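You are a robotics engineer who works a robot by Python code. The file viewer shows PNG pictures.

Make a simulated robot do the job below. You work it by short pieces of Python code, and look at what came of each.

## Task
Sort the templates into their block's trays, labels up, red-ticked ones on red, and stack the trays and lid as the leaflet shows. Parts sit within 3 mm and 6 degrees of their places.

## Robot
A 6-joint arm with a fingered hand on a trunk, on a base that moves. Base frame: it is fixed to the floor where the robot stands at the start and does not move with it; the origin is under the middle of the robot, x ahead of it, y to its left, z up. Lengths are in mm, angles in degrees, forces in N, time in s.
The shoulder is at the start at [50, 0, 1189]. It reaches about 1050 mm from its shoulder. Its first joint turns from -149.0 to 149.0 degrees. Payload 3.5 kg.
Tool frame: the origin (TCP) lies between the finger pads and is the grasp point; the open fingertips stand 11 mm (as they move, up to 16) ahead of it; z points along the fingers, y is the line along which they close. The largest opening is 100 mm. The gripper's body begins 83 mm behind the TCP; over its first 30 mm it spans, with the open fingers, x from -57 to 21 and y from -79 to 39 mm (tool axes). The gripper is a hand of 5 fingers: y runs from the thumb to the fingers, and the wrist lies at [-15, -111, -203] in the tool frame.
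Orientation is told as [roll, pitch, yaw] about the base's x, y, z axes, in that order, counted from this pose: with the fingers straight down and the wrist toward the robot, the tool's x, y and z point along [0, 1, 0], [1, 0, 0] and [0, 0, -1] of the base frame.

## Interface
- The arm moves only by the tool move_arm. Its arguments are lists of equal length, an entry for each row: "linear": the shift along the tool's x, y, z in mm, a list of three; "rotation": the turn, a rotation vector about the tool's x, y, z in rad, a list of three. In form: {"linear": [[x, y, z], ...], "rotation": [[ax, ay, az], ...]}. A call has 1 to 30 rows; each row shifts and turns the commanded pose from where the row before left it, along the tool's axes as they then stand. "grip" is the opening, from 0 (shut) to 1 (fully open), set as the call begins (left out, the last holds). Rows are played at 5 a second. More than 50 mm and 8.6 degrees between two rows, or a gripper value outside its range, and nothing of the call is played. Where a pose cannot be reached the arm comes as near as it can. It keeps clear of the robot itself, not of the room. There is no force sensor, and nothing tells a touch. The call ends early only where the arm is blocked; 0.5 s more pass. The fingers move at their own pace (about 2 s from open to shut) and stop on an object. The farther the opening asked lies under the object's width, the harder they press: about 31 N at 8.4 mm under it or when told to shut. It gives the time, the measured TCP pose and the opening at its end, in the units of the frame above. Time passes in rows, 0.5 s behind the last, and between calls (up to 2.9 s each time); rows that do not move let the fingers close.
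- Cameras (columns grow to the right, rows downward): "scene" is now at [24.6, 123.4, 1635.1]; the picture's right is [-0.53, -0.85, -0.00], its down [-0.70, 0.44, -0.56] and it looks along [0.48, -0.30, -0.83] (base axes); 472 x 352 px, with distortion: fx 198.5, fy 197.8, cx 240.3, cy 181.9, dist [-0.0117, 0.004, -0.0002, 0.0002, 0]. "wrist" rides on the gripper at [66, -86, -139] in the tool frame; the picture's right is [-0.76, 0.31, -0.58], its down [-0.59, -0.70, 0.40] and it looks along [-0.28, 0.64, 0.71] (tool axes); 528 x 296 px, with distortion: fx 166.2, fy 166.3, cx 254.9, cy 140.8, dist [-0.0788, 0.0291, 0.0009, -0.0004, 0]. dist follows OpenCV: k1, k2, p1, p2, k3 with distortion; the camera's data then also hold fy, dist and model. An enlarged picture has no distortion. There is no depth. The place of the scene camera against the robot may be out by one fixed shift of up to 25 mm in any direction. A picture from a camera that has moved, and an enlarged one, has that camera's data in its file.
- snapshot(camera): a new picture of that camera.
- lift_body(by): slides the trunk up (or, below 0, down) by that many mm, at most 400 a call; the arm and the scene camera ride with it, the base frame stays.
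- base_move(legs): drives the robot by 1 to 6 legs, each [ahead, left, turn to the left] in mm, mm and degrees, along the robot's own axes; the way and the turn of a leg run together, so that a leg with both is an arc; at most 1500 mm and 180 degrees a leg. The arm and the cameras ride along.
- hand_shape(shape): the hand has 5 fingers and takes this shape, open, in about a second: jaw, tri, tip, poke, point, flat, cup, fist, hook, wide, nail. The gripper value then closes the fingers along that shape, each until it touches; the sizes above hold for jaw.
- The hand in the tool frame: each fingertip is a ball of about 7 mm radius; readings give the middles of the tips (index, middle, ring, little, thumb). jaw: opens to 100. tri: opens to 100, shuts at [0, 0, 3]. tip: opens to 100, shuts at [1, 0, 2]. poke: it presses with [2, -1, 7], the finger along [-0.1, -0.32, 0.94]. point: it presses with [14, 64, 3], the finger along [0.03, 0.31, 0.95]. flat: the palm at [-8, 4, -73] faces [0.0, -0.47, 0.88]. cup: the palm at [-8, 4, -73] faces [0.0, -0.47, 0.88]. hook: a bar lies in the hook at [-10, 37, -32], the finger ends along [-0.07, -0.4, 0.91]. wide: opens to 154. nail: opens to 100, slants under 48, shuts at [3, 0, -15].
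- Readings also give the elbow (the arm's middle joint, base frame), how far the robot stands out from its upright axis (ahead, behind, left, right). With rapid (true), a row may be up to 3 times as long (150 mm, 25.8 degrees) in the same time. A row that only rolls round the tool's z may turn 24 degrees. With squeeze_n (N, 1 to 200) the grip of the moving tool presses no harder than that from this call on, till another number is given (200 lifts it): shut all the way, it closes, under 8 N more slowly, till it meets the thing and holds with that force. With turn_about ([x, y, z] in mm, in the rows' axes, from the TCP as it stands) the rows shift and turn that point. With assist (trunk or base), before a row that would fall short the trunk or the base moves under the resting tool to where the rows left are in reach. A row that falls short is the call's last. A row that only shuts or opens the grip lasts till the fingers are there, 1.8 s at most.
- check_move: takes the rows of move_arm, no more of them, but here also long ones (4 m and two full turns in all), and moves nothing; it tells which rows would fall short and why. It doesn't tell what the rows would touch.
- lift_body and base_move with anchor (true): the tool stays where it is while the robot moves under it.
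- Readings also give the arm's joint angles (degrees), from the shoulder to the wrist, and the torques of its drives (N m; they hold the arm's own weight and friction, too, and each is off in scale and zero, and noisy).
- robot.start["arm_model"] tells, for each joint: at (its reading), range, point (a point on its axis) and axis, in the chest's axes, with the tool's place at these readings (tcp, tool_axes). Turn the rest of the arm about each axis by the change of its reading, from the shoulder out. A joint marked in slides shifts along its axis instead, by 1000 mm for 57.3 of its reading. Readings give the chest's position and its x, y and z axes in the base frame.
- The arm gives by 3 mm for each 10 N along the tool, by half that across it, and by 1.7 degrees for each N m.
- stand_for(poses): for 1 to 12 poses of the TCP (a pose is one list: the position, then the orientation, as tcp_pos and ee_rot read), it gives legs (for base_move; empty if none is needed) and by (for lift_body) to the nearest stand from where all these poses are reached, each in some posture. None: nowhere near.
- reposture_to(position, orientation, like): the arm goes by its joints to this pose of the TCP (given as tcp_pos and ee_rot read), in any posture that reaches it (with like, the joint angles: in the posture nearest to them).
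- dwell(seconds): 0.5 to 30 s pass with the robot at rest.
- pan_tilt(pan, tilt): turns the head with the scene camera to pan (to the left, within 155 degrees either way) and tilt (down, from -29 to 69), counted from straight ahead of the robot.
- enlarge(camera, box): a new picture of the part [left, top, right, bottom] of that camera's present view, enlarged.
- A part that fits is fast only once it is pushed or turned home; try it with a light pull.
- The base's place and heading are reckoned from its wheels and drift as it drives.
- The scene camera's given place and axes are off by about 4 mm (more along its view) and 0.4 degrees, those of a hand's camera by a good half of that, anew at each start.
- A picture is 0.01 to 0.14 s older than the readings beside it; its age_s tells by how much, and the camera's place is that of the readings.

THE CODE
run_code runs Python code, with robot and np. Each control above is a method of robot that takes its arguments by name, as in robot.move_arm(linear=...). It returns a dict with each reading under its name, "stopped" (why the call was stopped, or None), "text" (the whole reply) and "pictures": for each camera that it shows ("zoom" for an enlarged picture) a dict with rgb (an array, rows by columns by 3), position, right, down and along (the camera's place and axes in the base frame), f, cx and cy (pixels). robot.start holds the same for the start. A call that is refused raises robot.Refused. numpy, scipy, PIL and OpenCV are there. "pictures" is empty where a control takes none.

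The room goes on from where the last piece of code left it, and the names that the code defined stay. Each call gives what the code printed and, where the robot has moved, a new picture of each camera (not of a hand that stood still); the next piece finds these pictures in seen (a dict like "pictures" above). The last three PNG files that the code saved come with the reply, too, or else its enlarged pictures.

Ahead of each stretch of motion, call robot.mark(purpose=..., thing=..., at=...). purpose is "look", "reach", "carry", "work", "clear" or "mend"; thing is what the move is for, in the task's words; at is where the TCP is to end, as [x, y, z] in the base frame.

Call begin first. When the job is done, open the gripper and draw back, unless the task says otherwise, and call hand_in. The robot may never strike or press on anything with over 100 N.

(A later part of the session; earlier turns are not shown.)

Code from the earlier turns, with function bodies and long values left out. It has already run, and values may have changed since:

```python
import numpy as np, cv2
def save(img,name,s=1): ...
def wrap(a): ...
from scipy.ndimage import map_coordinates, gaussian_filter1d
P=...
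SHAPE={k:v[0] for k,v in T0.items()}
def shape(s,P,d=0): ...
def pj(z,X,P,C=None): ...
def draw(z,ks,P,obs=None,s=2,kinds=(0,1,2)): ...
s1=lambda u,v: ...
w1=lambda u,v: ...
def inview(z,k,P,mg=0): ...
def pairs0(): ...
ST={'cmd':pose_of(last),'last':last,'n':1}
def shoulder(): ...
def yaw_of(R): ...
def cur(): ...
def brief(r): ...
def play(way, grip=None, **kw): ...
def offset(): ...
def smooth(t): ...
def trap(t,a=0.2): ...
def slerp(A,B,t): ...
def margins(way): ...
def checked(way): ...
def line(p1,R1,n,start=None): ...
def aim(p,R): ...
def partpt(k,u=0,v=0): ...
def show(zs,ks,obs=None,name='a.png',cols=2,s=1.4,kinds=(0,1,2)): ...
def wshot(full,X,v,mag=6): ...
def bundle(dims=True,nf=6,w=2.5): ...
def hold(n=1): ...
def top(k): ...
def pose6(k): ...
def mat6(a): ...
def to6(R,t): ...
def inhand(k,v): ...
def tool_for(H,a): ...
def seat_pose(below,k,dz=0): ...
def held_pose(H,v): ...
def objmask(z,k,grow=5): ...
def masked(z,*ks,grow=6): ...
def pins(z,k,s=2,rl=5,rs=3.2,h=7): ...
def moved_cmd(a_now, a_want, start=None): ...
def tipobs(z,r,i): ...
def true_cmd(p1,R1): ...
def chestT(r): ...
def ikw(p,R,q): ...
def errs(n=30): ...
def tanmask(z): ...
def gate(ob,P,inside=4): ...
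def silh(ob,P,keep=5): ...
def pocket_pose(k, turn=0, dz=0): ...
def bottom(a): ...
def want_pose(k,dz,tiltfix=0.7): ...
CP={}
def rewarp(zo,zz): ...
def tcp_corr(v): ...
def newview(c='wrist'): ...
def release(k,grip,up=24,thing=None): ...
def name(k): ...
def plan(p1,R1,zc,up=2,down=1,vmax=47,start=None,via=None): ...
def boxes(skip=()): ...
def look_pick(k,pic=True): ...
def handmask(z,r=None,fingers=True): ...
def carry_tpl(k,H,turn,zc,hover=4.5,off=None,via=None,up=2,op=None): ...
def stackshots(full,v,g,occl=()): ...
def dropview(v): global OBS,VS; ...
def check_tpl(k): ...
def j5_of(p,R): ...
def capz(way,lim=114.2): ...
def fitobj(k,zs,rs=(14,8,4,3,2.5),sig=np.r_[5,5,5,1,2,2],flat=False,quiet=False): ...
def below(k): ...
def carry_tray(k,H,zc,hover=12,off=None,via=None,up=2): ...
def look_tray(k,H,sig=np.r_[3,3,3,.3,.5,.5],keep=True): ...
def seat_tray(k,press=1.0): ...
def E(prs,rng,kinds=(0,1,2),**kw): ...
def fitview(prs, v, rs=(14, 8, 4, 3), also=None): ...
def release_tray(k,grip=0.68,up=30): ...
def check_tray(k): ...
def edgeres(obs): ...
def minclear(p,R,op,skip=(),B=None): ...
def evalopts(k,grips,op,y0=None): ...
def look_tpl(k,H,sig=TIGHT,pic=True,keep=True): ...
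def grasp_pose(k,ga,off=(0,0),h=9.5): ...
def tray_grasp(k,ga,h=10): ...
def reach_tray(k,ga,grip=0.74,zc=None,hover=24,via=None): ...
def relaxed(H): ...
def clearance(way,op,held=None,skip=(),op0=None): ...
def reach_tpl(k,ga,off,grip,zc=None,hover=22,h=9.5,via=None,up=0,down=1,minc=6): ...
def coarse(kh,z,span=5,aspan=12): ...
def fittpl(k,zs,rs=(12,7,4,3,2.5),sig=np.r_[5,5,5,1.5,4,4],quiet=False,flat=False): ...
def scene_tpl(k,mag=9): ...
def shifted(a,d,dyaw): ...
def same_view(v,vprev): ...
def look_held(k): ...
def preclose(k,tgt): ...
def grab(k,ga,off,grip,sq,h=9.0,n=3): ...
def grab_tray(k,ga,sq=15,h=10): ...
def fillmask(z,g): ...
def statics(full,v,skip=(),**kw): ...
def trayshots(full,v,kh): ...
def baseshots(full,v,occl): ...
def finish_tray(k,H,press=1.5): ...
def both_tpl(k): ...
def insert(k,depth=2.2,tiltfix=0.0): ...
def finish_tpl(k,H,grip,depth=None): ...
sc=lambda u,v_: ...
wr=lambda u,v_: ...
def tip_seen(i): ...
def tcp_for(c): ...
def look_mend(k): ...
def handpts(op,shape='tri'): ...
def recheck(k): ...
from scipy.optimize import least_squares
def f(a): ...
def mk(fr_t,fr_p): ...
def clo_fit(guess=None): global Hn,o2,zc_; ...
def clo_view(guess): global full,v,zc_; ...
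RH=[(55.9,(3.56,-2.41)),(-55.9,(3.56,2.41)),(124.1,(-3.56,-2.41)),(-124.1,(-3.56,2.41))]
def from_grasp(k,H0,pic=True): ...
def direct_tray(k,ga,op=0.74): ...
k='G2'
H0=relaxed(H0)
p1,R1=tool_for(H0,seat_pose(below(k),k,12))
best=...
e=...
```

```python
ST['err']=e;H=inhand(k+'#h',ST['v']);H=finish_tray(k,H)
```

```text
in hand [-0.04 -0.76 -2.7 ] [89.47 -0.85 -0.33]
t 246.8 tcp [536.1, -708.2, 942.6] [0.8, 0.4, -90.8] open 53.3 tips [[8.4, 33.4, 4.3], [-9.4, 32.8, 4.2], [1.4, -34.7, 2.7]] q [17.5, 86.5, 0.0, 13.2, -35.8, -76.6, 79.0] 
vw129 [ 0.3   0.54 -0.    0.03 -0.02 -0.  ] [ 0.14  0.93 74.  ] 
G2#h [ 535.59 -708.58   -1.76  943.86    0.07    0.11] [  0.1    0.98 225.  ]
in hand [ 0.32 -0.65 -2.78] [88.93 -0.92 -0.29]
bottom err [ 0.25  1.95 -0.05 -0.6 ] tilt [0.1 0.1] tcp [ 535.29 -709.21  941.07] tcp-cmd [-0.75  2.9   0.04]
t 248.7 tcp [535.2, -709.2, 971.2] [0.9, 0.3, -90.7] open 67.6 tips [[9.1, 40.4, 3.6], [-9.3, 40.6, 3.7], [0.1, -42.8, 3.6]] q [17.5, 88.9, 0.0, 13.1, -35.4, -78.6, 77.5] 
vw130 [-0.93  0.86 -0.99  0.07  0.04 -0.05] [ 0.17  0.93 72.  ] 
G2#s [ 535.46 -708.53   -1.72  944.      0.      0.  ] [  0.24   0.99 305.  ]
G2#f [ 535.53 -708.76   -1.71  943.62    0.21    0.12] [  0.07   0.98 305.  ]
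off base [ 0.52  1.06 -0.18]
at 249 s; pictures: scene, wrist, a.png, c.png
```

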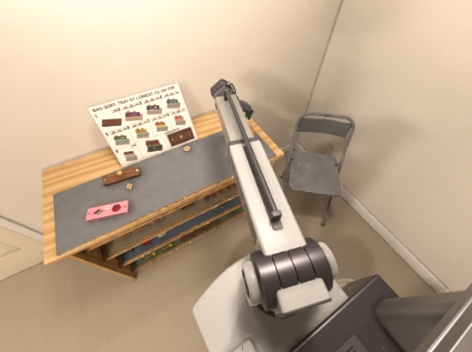

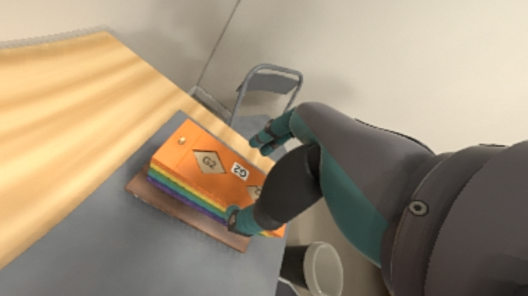

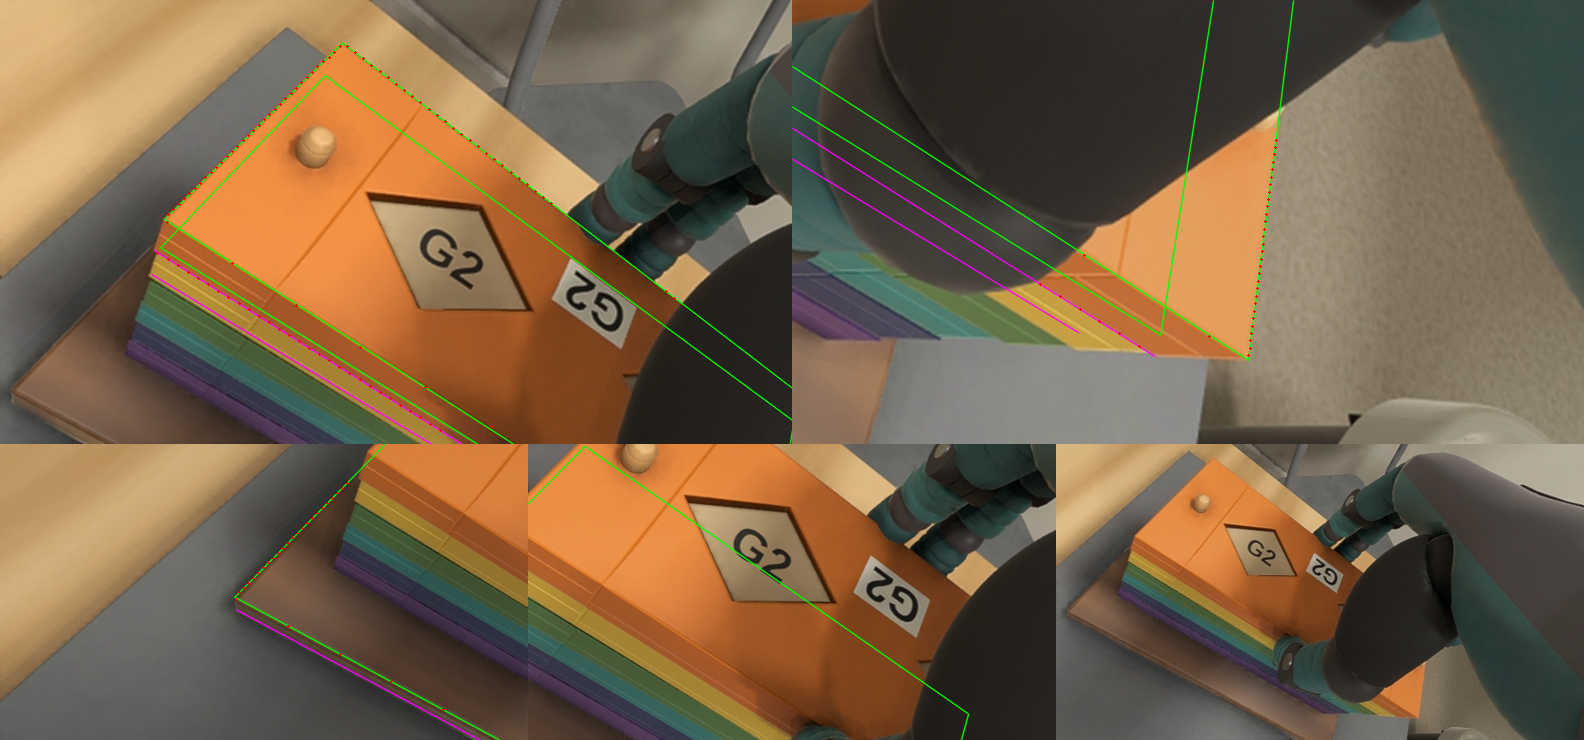

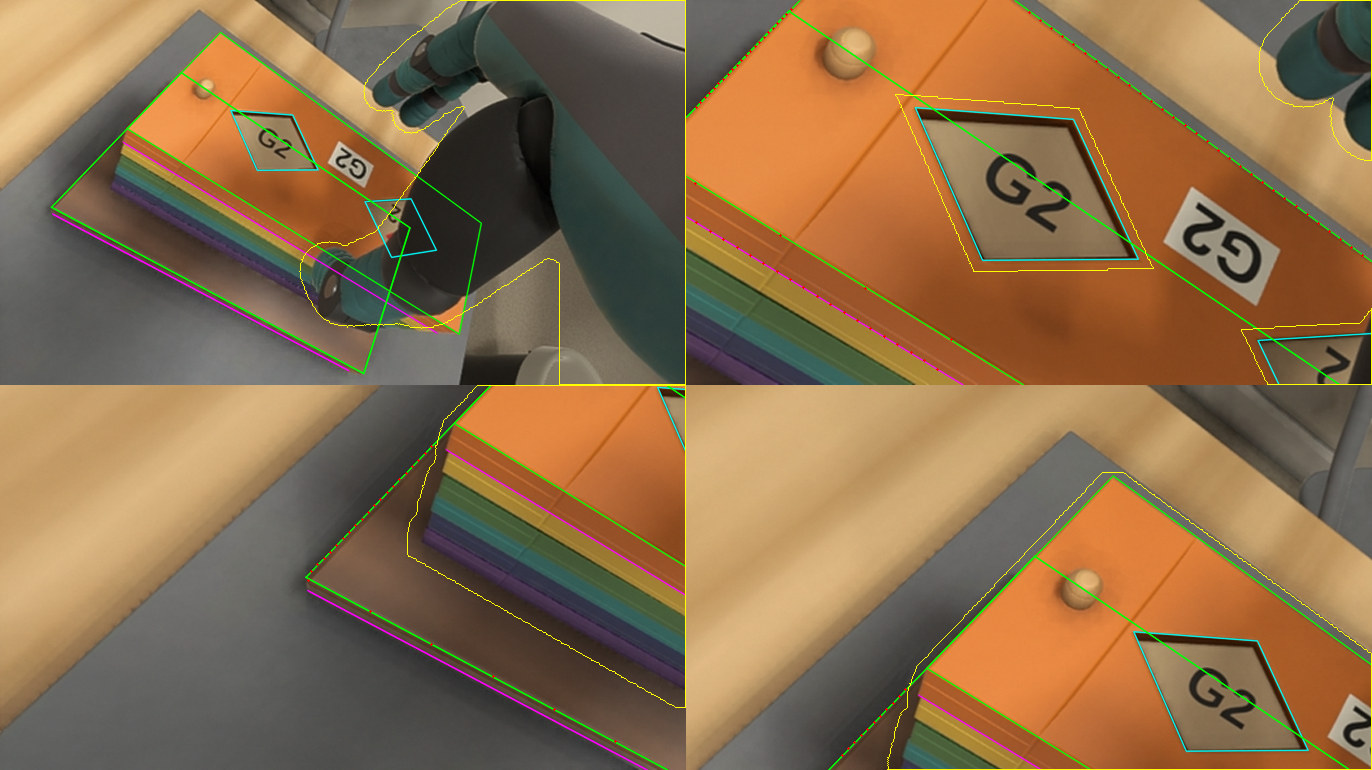

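```python
P['G2#s'][:4]=[535.5,-708.9,-1.7,943.9]
k='G1r';ga,off=30,(0,0);evalopts(k,[(30,(0,0))],48)
reach_tpl(k,ga,off,0.48,h=9.3,down=1)
```

```text
G1r ga 30 yaw -60 rel -65 m 82 (22.3, 'leaflet') | turn 0 yaw 103 clr -0.7; turn -180 yaw -77 clr -3.5; turn -120 yaw -17 clr 0.1; turn -60 yaw 43 clr -0.7
rows 11 reach 696..725 j5 78.1 rel 73 | every row is in reach
clear 19G2#s 19G2#s 19G2#s . . . . . . 23G1r 18G1r
t 252.0 tcp [626.5, -419.8, 865.3] [0.2, 0.2, -60.4] open 48.2 tips [[8.7, 31.3, 4.5], [-9.3, 31.0, 3.8], [0.6, -31.4, 3.5]] q [-4.3, 80.5, 0.0, 14.2, -35.8, -67.3, 75.2] 
vw131 [-0.54  0.2  -0.12  0.01  0.03 -0.01] [ 0.15  0.98 57.  ] 
G1r [ 626.08 -418.84  -90.32] moved [ 0.02 -0.   -0.21] tcp-cmd [-0.23  1.94  0.82]
at 252 s; pictures: scene, wrist, a.png
```

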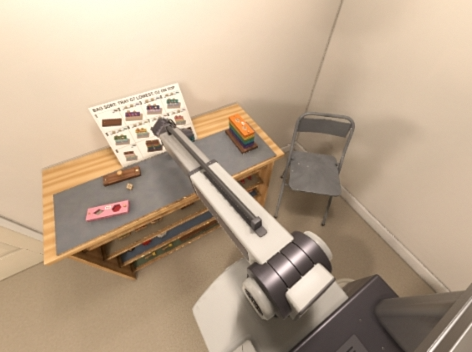

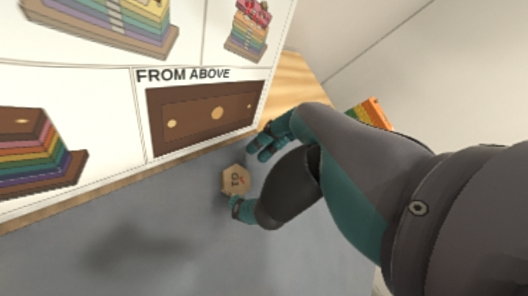

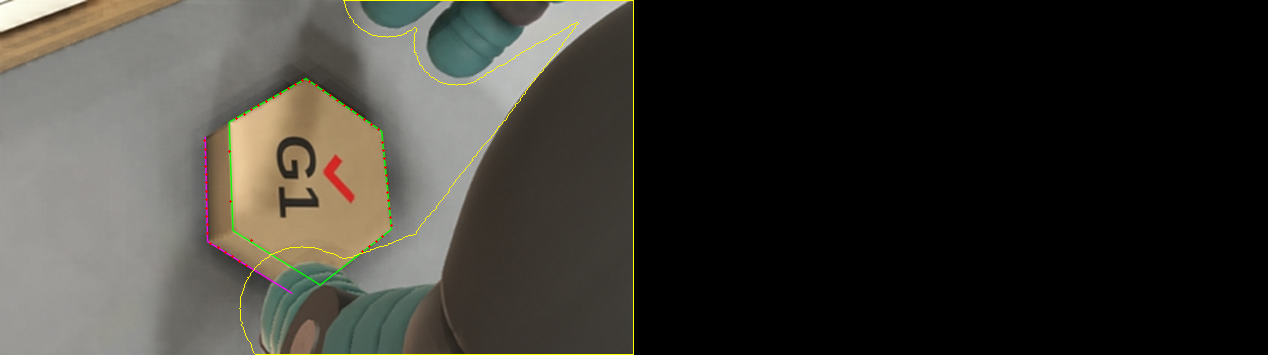

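```python
H0=grab(k,ga,off,None,6,h=9.2,n=3)
```

```text
t 253.1 tcp [627.0, -420.0, 843.5] [-0.1, 0.0, -60.3] open 48.2 tips [[8.7, 31.3, 4.5], [-9.3, 31.0, 3.8], [0.6, -31.4, 3.5]] q [-4.5, 78.8, 0.0, 14.5, -36.7, -66.3, 76.3] 
vw132 [ 0.9   0.51 -1.45  0.07 -0.04  0.02] [ 0.28  0.94 54.  ] 
grasp err [0.25 0.39 0.48]
t 254.8 tcp [625.9, -419.4, 841.4] [-0.2, 0.0, -60.3] open 30.5 tips [[9.1, 20.9, 4.5], [-8.0, 20.5, 4.2], [-0.1, -24.7, 3.1]] q [-4.5, 78.7, 0.0, 14.5, -36.7, -66.2, 76.3] 
coarse [-0.  1.  2.]
G1r#h flat [ 626.23 -417.92  -88.12  840.54    0.      0.  ] [  0.41   0.88 168.  ]
in hand [ 0.19 -1.02  2.42] [-27.78   0.27   0.13]
G1r#f free [ 626.27 -417.55  -88.44  841.04    0.18    0.42] [  0.14   0.89 171.  ]
moved [0.15 0.92 2.21 0.   0.   0.  ] tcp [ 626.58 -418.88  842.97]
at 255 s; pictures: scene, wrist, a.png
```

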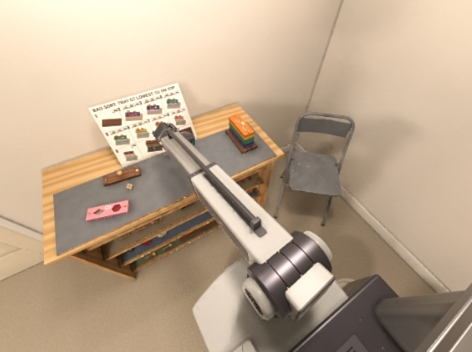

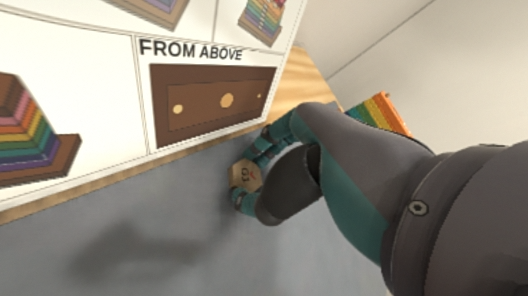

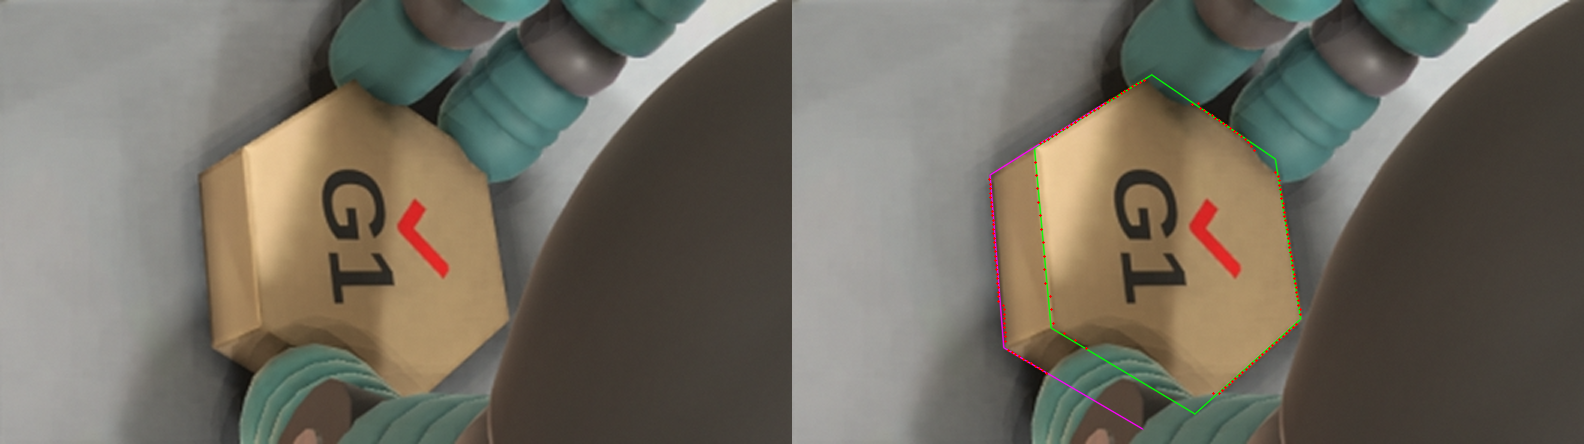

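```python
H0=from_grasp(k,H0,pic=False) if False else H0
vg=ST['gz'][0]['view'];P[k+'#g']=P[k+'#f'].copy();Hf=inhand(k+'#f',vg);H0=(H0[0],0.3*H0[1]+0.7*Hf[1])
P['G1#s']=pose6('G1');carry_tpl(k,H0,-120,888,hover=4.5,off=[-0.3,2.0,1.0],up=1);H=look_tpl(k,H0)
```

```text
in hand [ 0.4  -1.31  1.92] [-28.1    0.     0.49]
rows 14 reach 637..727 j5 68.1 rel 64 | every row is in reach
clear . . . . . . . . . . 23G1pin 13G1pin 9G1 3G1
yaw -60 -> -19
t 258.1 tcp [450.7, -10.7, 866.2] [-0.1, 0.3, -19.4] open 31.2 tips [[9.1, 20.9, 4.5], [-8.9, 20.7, 3.1], [0.7, -25.7, 2.8]] q [-38.5, 79.5, 0.0, 9.7, -34.7, -62.7, 69.6] 
vw134 [-1.35 -0.23 -0.39 -0.01  0.07  0.02] [  0.16   0.97 831.  ] [0.11 0.15 0.03]
G1r#h free [448.21  -8.69 -49.36 863.77   0.11   0.33] [  0.28   0.93 167.  ]
in hand [ 0.7  -1.61  2.03] [-30.09   0.2    0.1 ]
free fit diff [-0.12  0.22 -0.09  0.43 -0.19  0.33]
bottom err [-1.46  0.74  7.32 -2.52] tilt [0.1 0.3] tcp [449.51  -9.88 865.79] tcp-cmd [-1.32  2.38  3.77]
at 258 s; pictures: scene, wrist, a.png
```

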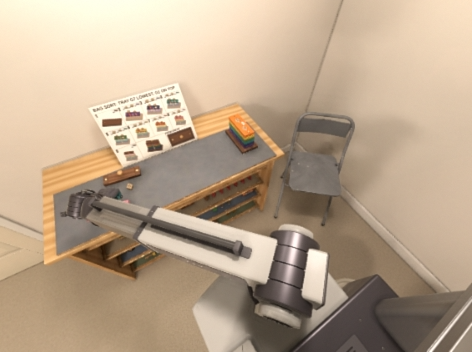

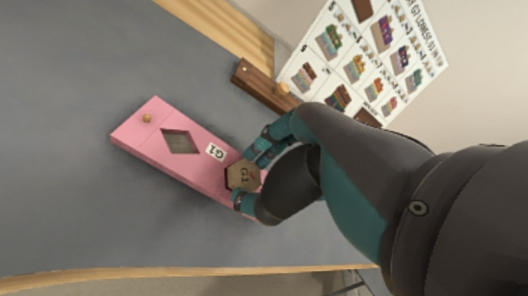

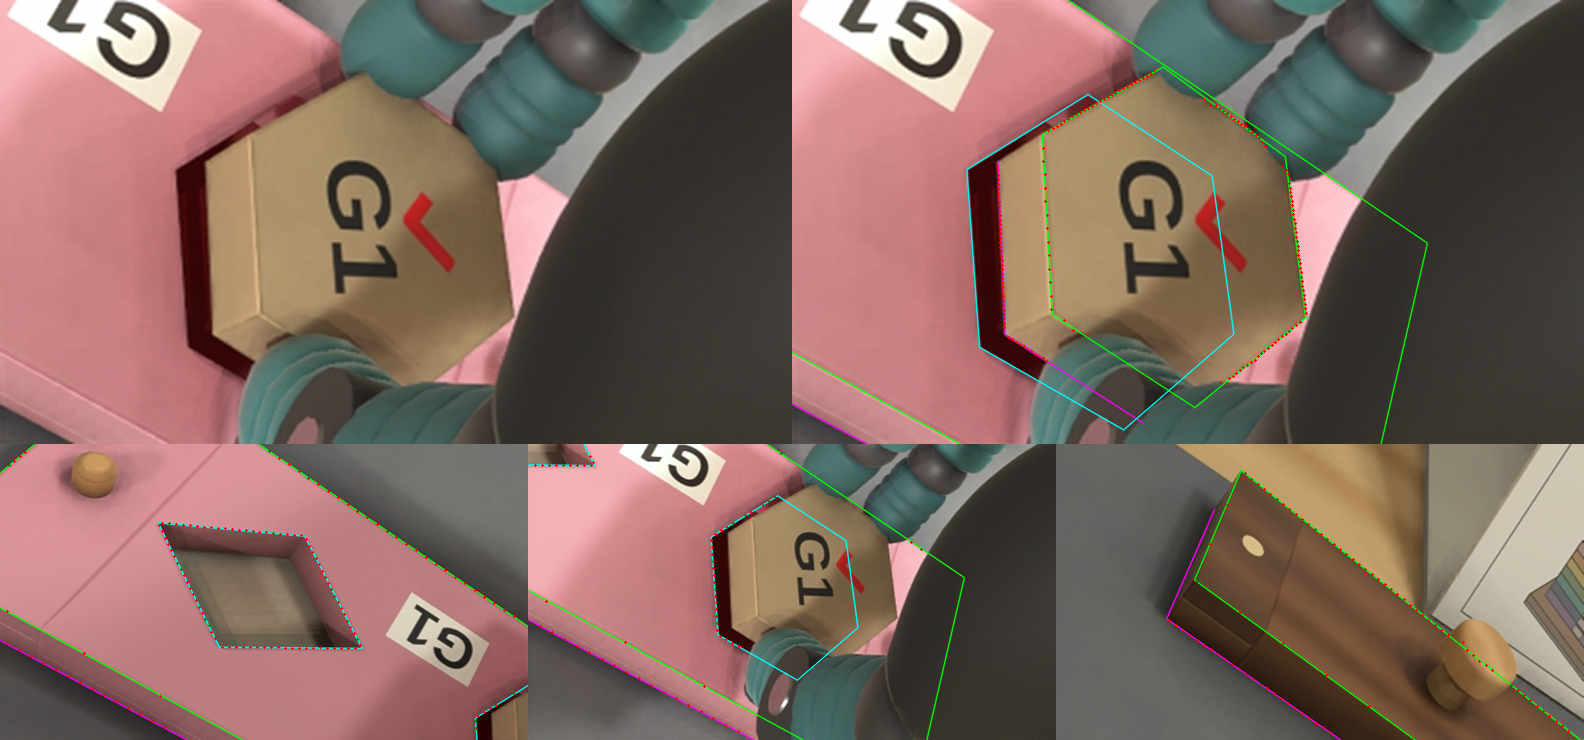

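```python
def approach(k,H,dz=2.2):
    a=P[k+'#h'];play(line(*moved_cmd(a,want_pose(k,dz,0.0)),2));return look_tpl(k,H,keep=False)
H=approach(k,H,2.4)
```

```text
t 258.7 tcp [453.3, -12.1, 861.1] [-0.2, 0.1, -16.6] open 30.7 tips [[9.9, 20.0, 3.3], [-8.9, 20.7, 3.1], [0.9, -24.2, 2.1]] q [-38.0, 79.0, 0.0, 9.6, -34.2, -60.6, 66.9] 
vw135 [-1.51  0.36 -0.22 -0.    0.07 -0.01] [  0.14   0.96 798.  ] [0.11 0.03 0.03]
G1r#h free [449.91 -10.55 -44.67 859.03  -0.06   0.26] [  0.19   0.93 168.  ]
in hand [ 0.13 -1.66  2.  ] [-28.17   0.15   0.1 ]
free fit diff [-0.14  0.21 -0.05  0.46  0.41  0.45]
bottom err [ 0.13 -1.18  2.58  2.14] tilt [-0.1  0.3] tcp [451.47 -11.14 861.02] tcp-cmd [-0.87  1.8   3.92]
at 259 s; pictures: scene, wrist, a.png
```

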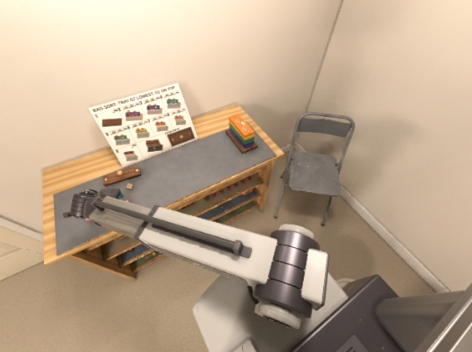

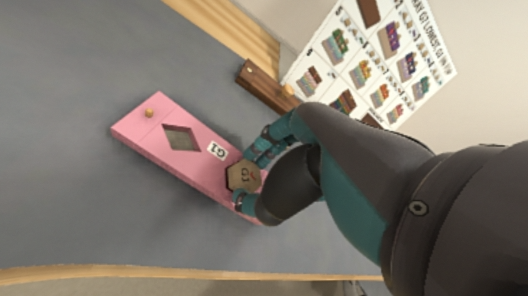

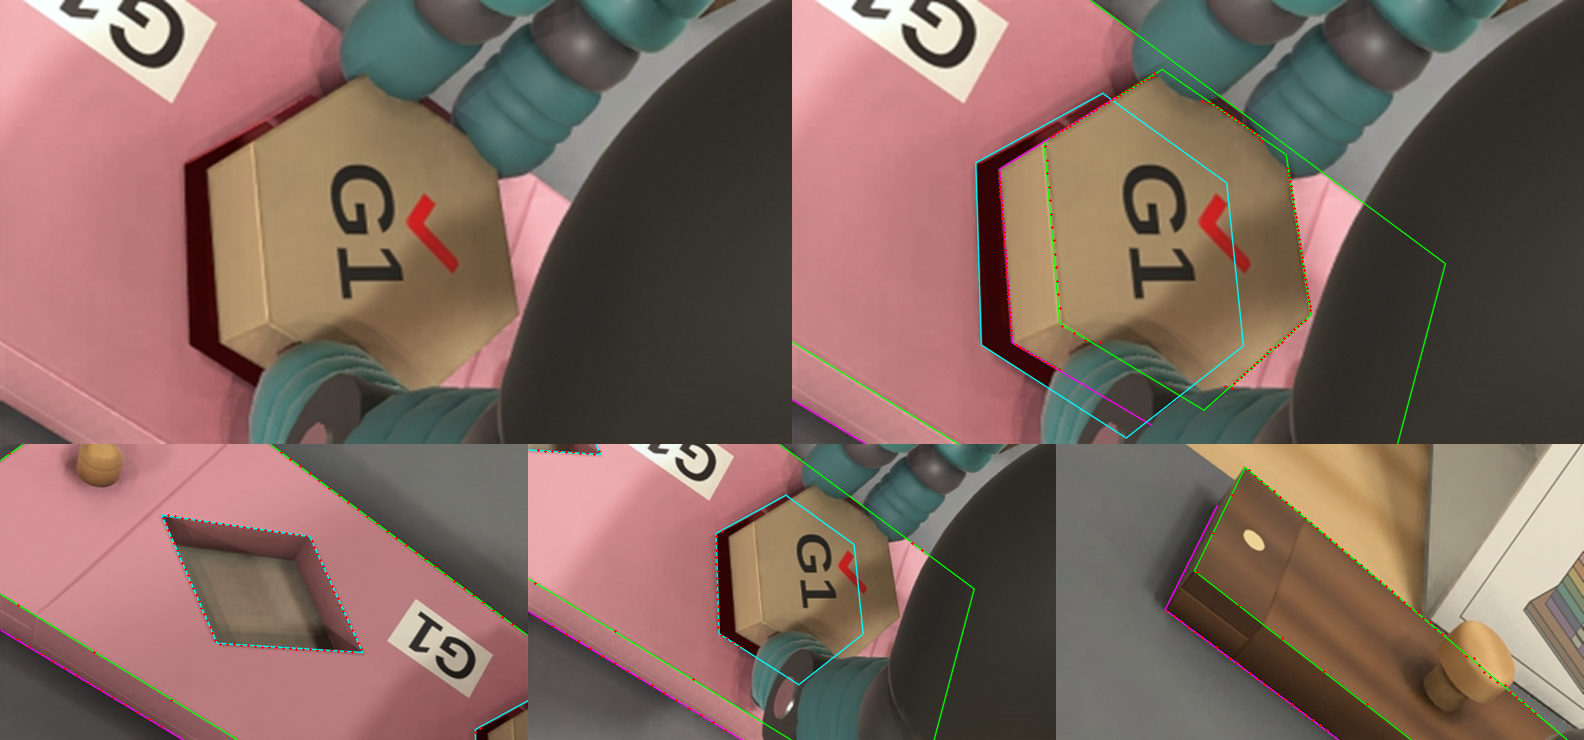

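```python
def damp(k,fp=0.7,fa=0.6):
    e=ST['err'];P[k+'#h']=shifted(P[k+'#h'],np.array([-(1-fp)*e[0],-(1-fp)*e[1],0]),-(1-fa)*e[3])
damp(k,0.75,0.55);H=finish_tpl(k,H,0.45)
```

```text
t 260.0 tcp [451.7, -9.4, 856.2] [-0.1, 0.2, -17.8] open 30.8 tips [[9.9, 20.0, 3.3], [-8.9, 20.7, 3.1], [0.9, -24.2, 2.1]] q [-38.3, 78.6, 0.0, 9.8, -34.7, -61.2, 68.5] 
vw136 [-1.2   0.51  0.32  0.02  0.1   0.01] [  0.2    0.96 728.  ] [ 0.07 -0.04 -0.08]
G1r#h free [449.62  -9.28 -46.13 854.65  -0.01   0.33] [  0.32   0.91 167.  ]
in hand [ 0.   -1.73  1.99] [-28.3    0.17   0.16]
free fit diff [-0.11  0.19  0.06  0.43  0.52  0.61]
bottom err [-0.19  0.12 -1.8   0.76] tilt [-0.   0.3] tcp [451.28  -9.81 856.63] tcp-cmd [-0.95  2.28  4.57]
tcp over tray 11.04
t 261.9 tcp [451.7, -10.2, 879.8] [-0.4, 0.1, -17.9] open 44.9 tips [[8.8, 29.1, 4.3], [-8.9, 30.5, 4.4], [0.3, -30.7, 3.1]] q [-38.3, 80.6, 0.0, 9.6, -34.2, -62.8, 67.4] 
vw137 [-1.78  0.3  -0.25 -0.03  0.07  0.  ] [  0.18   0.96 769.  ] [0.08 0.05 0.01]
at 262 s; pictures: scene, wrist, a.png, c.png
```

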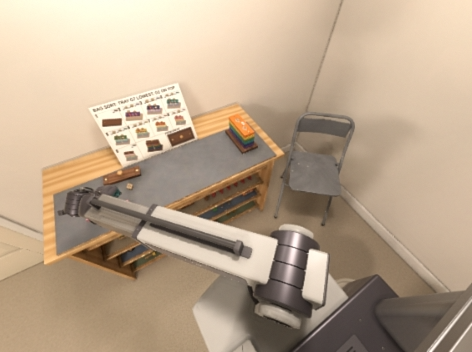

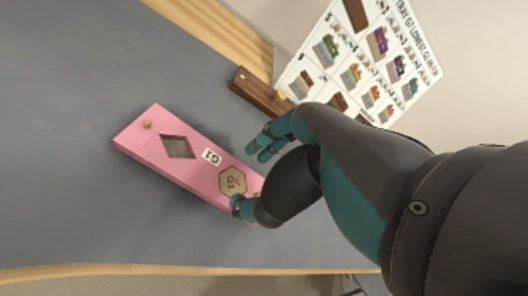

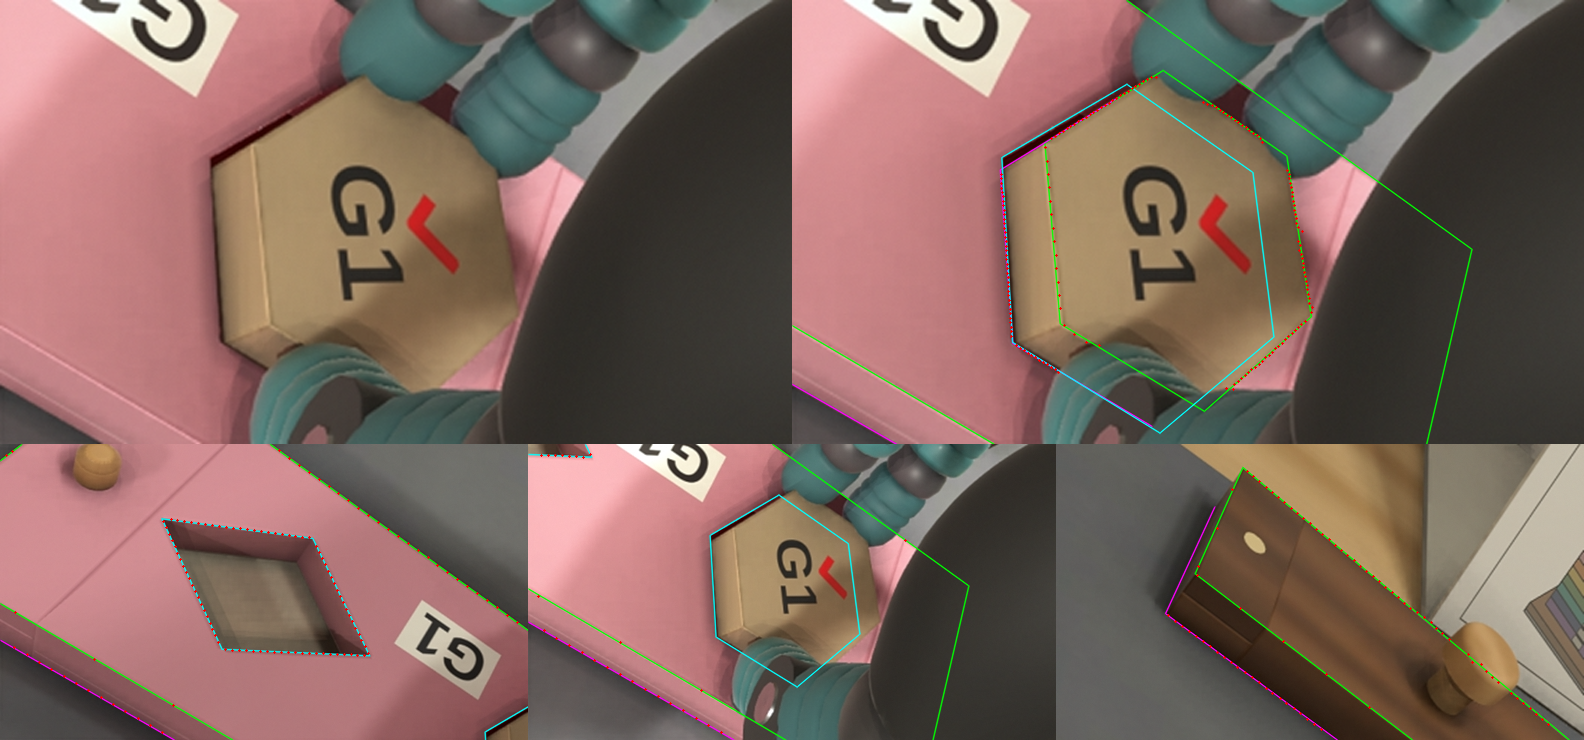

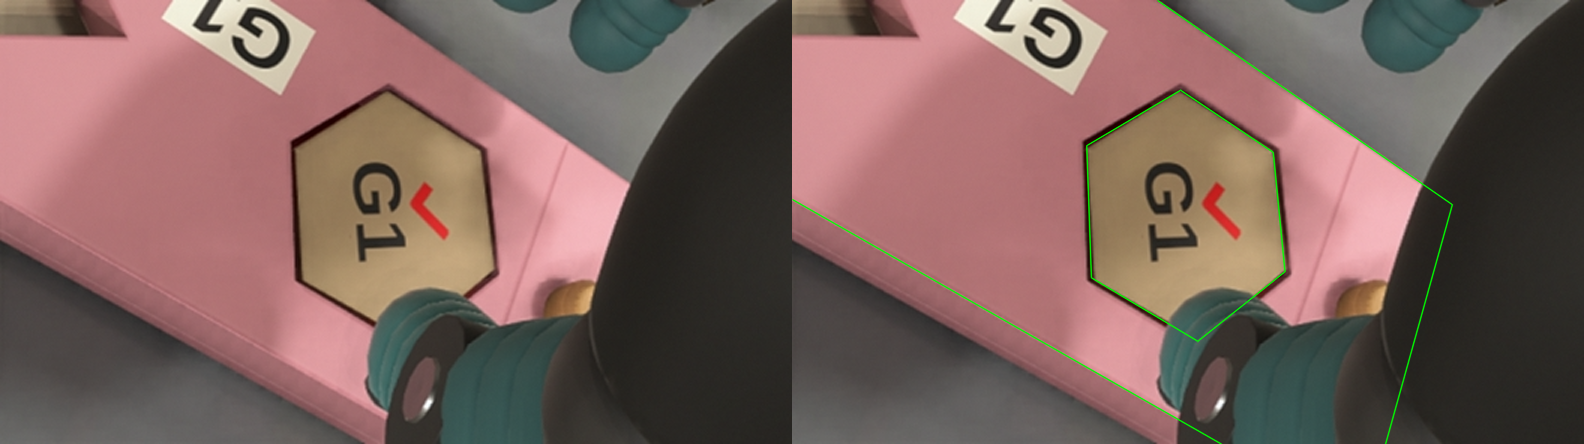

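```python
P['G1']=P['G1#s'][:3].copy()
k='G1w';ga,off=RH[1];reach_tpl(k,ga,off,0.37,h=9.3,hover=20,down=1)
```

```text
rows 7 reach 647..735 j5 78.4 rel 83 | every row is in reach
clear 20G1 22G1 22G1 . 22G1w 19G1w 16G1w
t 263.7 tcp [546.2, -85.1, 865.8] [0.1, 0.5, -52.0] open 37.8 tips [[9.2, 25.2, 3.5], [-9.1, 26.0, 2.8], [0.1, -25.7, 2.9]] q [-31.1, 80.7, 0.0, 14.8, -37.0, -78.4, 90.1] 
vw138 [-1.12  0.78  0.61  0.04  0.07  0.04] [  0.19   0.98 466.  ] 
G1w [540.94 -87.08   3.96] moved [-0.02  0.17 -0.14] tcp-cmd [-1.21  2.07  3.19]
at 264 s; pictures: scene, wrist, a.png
```

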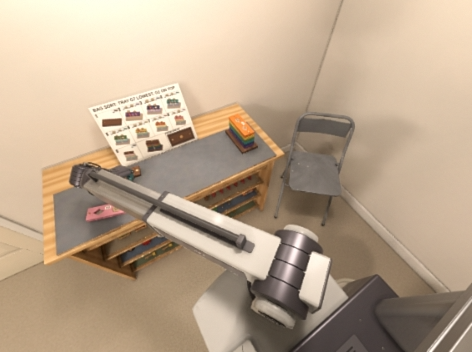

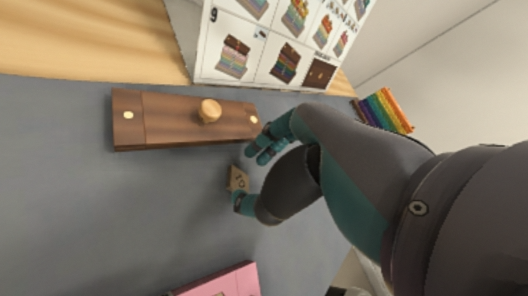

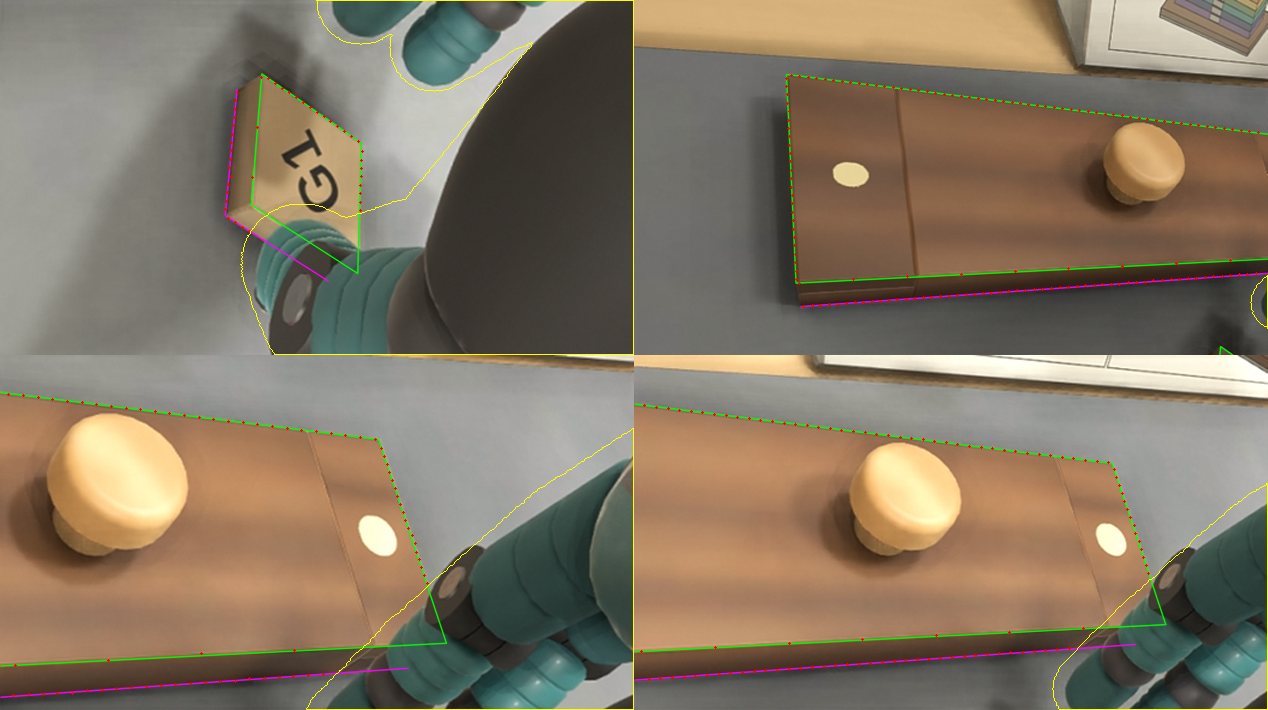

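```python
v=ST['v'];full=CP[v]
LZ=[wshot(full,partpt('lid')+[0,0,10],v,6),wshot(full,partpt('lid',-73.5),v,6),wshot(full,partpt('lid',73.5),v,6)]
H0=grab(k,ga,off,None,6,h=9.2,n=3)
```

```text
t 264.6 tcp [546.7, -83.9, 841.7] [0.2, -0.1, -51.9] open 37.8 tips [[9.2, 25.2, 3.5], [-9.1, 26.0, 2.8], [0.1, -25.7, 2.9]] q [-31.3, 78.9, 0.0, 15.1, -37.8, -76.9, 91.5] 
vw139 [-2.23  0.68 -1.29  0.05  0.   -0.05] [  0.19   0.95 452.  ] 
grasp err [ 0.25  0.98 -0.39]
t 265.9 tcp [546.5, -83.8, 842.2] [0.2, -0.1, -51.9] open 20.9 tips [[7.8, 19.3, 3.8], [-9.1, 18.2, 4.3], [-0.4, -17.1, 2.4]] q [-31.3, 78.9, 0.0, 15.1, -37.8, -76.9, 91.5] 
vw140 [-0.69  1.05 -0.16  0.04 -0.01  0.02] [  0.14   0.97 418.  ] 
vs before [-0.18 -0.    0.63]
coarse [-0.  -0.3 -1. ]
G1w#h flat [541.03 -87.69   3.8  840.54   0.     0.  ] [  0.3    0.88 111.  ]
in hand [-5.42  0.64  1.53] [55.62 -0.26  0.12]
G1w#f free [541.01 -87.7    3.8  840.6    0.65  -0.12] [  0.17   0.88 111.  ]
moved [ 0.09 -0.61 -0.16  0.    0.    0.  ] tcp [544.89 -83.84 842.1 ]
at 266 s; pictures: scene, wrist, a.png
```

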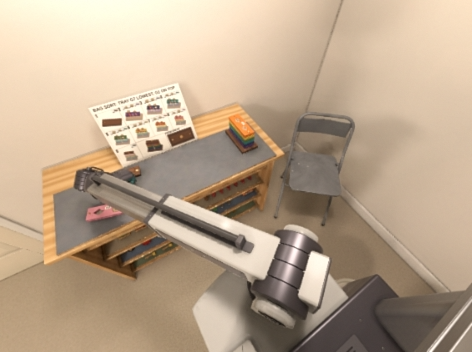

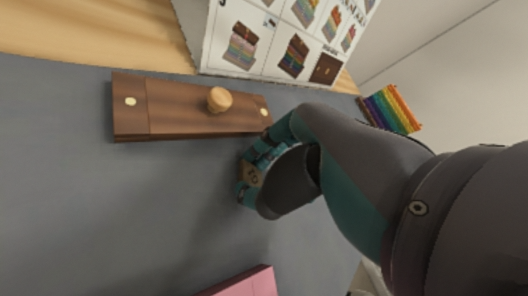

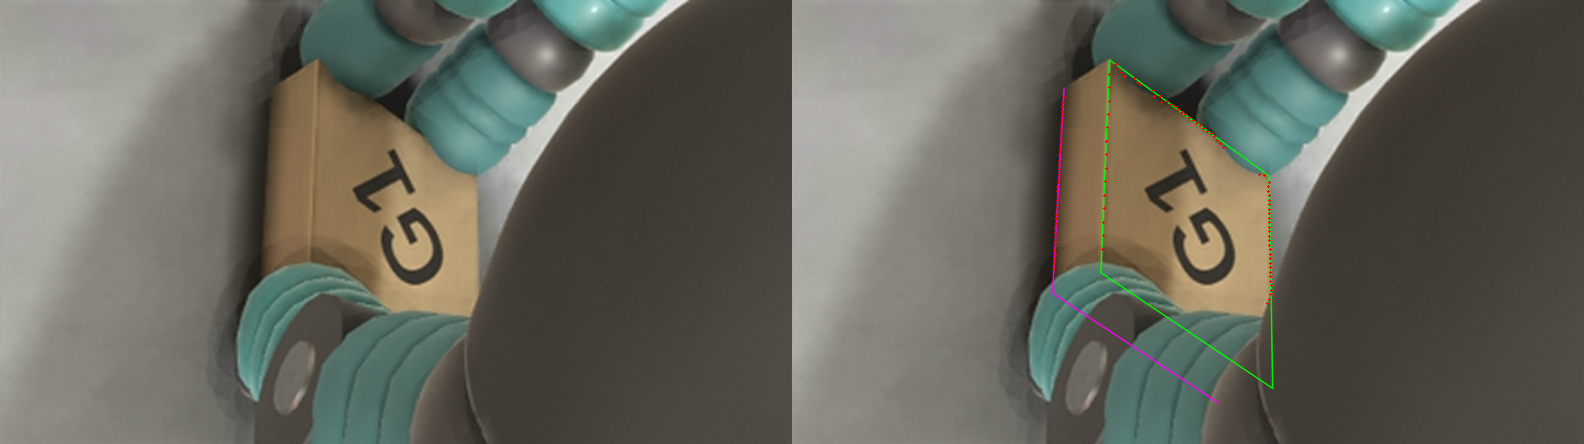

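```python
carry_tpl(k,H0,0,884,hover=4.0,off=[-1.0,2.1,2.2],up=1);H=look_tpl(k,H0)
```

```text
rows 12 reach 668..737 j5 78.1 rel 83 | every row is in reach
clear 19lid . . . . . . . 25G1 16G1 7G1 2G1
yaw -52 -> 17
t 268.7 tcp [471.2, 66.6, 864.5] [0.5, 0.0, 17.2] open 21.8 tips [[7.5, 18.3, 4.5], [-8.5, 18.3, 2.7], [-0.4, -17.1, 2.4]] q [-37.4, 79.6, 0.0, 11.2, -16.6, -45.4, 28.6] 
vw141 [-1.48 -0.02 -0.65  0.05  0.06  0.01] [  0.2    0.98 340.  ] [ 0.13  0.   -0.1 ]
G1w#h free [470.93  61.23  73.21 861.59   0.07   0.16] [  0.48   0.8  106.  ]
in hand [-5.81  0.13  1.52] [56.08 -0.24  0.12]
free fit diff [-1.11 -0.02 -1.16  1.11 -0.31  1.55]
bottom err [-0.62 -0.18  5.14  0.2 ] tilt [0.1 0.2] tcp [469.1   66.73 863.14] tcp-cmd [-0.98  2.43  3.34]
at 269 s; pictures: scene, wrist, a.png
```

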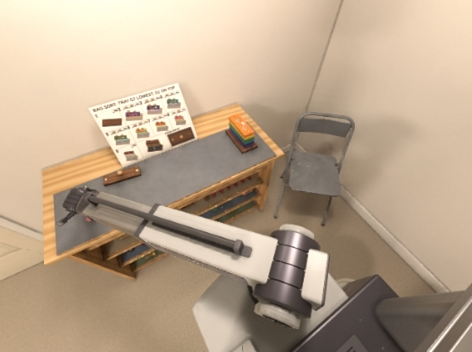

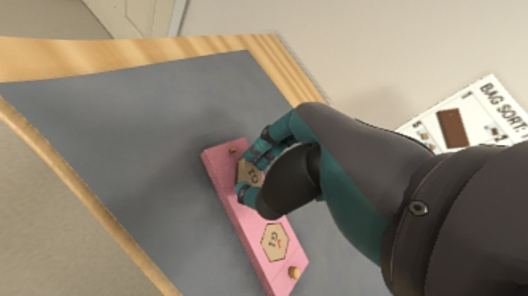

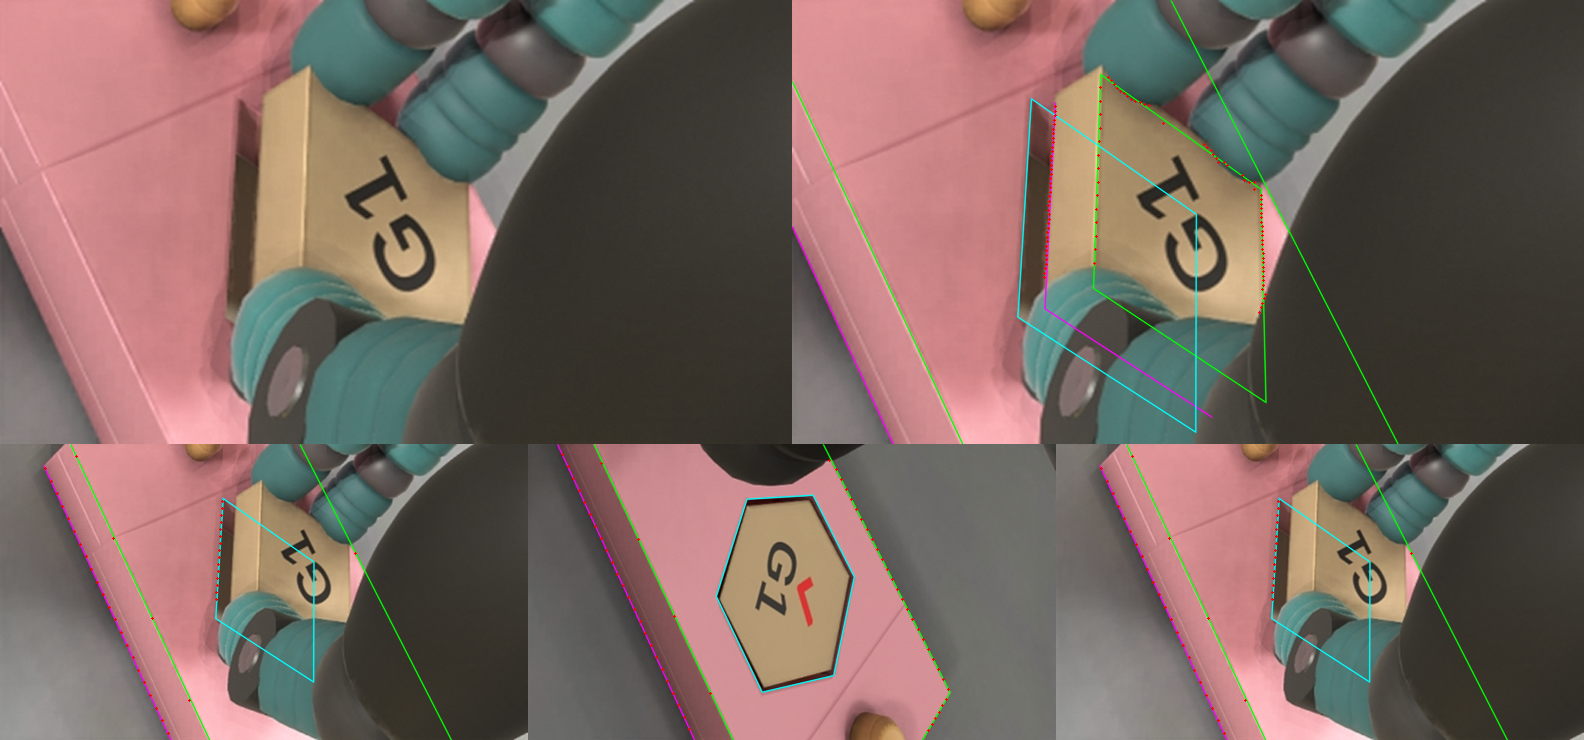

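```python
def pin(k,H,pix,zc=None):
    # slide the in-hand fit in its plane so that its nearest top corner lies on pix (pixels of the 1.5x picture)
    v=ST['v'];kh=k+'#h';z=wshot(CP[v],partpt_of(zc,v),v,6) if zc is not None else None
    return z
v=ST['v'];kh=k+'#h';Pk=P[kh].copy()
P[kh]=held_pose(H0,v);z=wshot(CP[v],partpt(kh),v,6);z['tmask']=handmask(z,fingers=False);P[kh]=Pk
# label matching between the grasp picture and this one
def label_match(k,H0,z,v):
    zg=ST['gz'][0];vg=zg['view'];q=shape(SHAPE[k],P)*0.72
    gx,gy=np.meshgrid(np.arange(-20,20,0.25),np.arange(-20,20,0.25));G=np.c_[gx.ravel(),gy.ravel()]
    G=G[np.array([cv2.pointPolygonTest(q.astype(np.float32),(float(a),float(b)),False)>0 for a,b in G])]
    def samp(zz,pose,G):
        R,t=mat6(pose);u=pj(zz,np.c_[G,0*G[:,0]]@R.T+t,P);im=cv2.GaussianBlur(zz['rgb'].astype(np.float32).mean(2),(0,0),1.2);im=im/cv2.GaussianBlur(im,(0,0),9)
        return map_coordinates(im,[u[:,1],u[:,0]],order=1),u
    a,u=samp(zg,held_pose(H0,vg),G);teal=cv2.dilate((zg['rgb'][...,1].astype(int)>zg['rgb'][...,0].astype(int)+5).astype(np.uint8),np.ones((25,25),np.uint8))>0
    ok=~teal[u[:,1].astype(int),u[:,0].astype(int)];G=G[ok];a=a[ok];p0=held_pose(H0,v)
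    r=least_squares(lambda x:samp(z,p0+np.r_[x,0,0,0],G)[0]-a,np.zeros(3),diff_step=None,x_scale=[.1,.1,.3],jac='3-point',method='trf') if False else None
    from scipy.optimize import minimize
    f=lambda x:np.mean((samp(z,p0+np.r_[x,0,0,0],G)[0]-a)**2)
    st=min(((f(np.array([dx,dy,0.])),dx,dy) for dx in np.arange(-2,2.1,.5) for dy in np.arange(-2,2.1,.5)))
    x0=np.array([st[1],st[2],0.]);r=minimize(f,x0,method='Nelder-Mead',options=dict(initial_simplex=np.vstack([x0,x0+np.diag([.3,.3,1])]),xatol=.01,fatol=1e-7))
    print('label shift',r.x.round(2),'rms',np.sqrt(r.fun).round(3),'of',a.std().round(3));return p0+np.r_[r.x,0,0,0]
P[kh]=label_match(k,H0,z,v);H=inhand(kh,v);w=pocket_pose(k,ST['turn']);ST['err']=np.r_[bottom(P[kh])-bottom(w),wrap(P[kh][2]-w[2])];print(ST['err'].round(2))
save(draw(z,[kh,'G1#s'],P,s=2),'a.png')
```

```text
label shift [0.38 0.06 0.13] rms 0.04 of 0.238
in hand [-5.47  1.02  1.53] [55.76 -0.26  0.12]
[ 0.14  0.4   5.13 -0.12]
at 269 s; pictures: a.png
```

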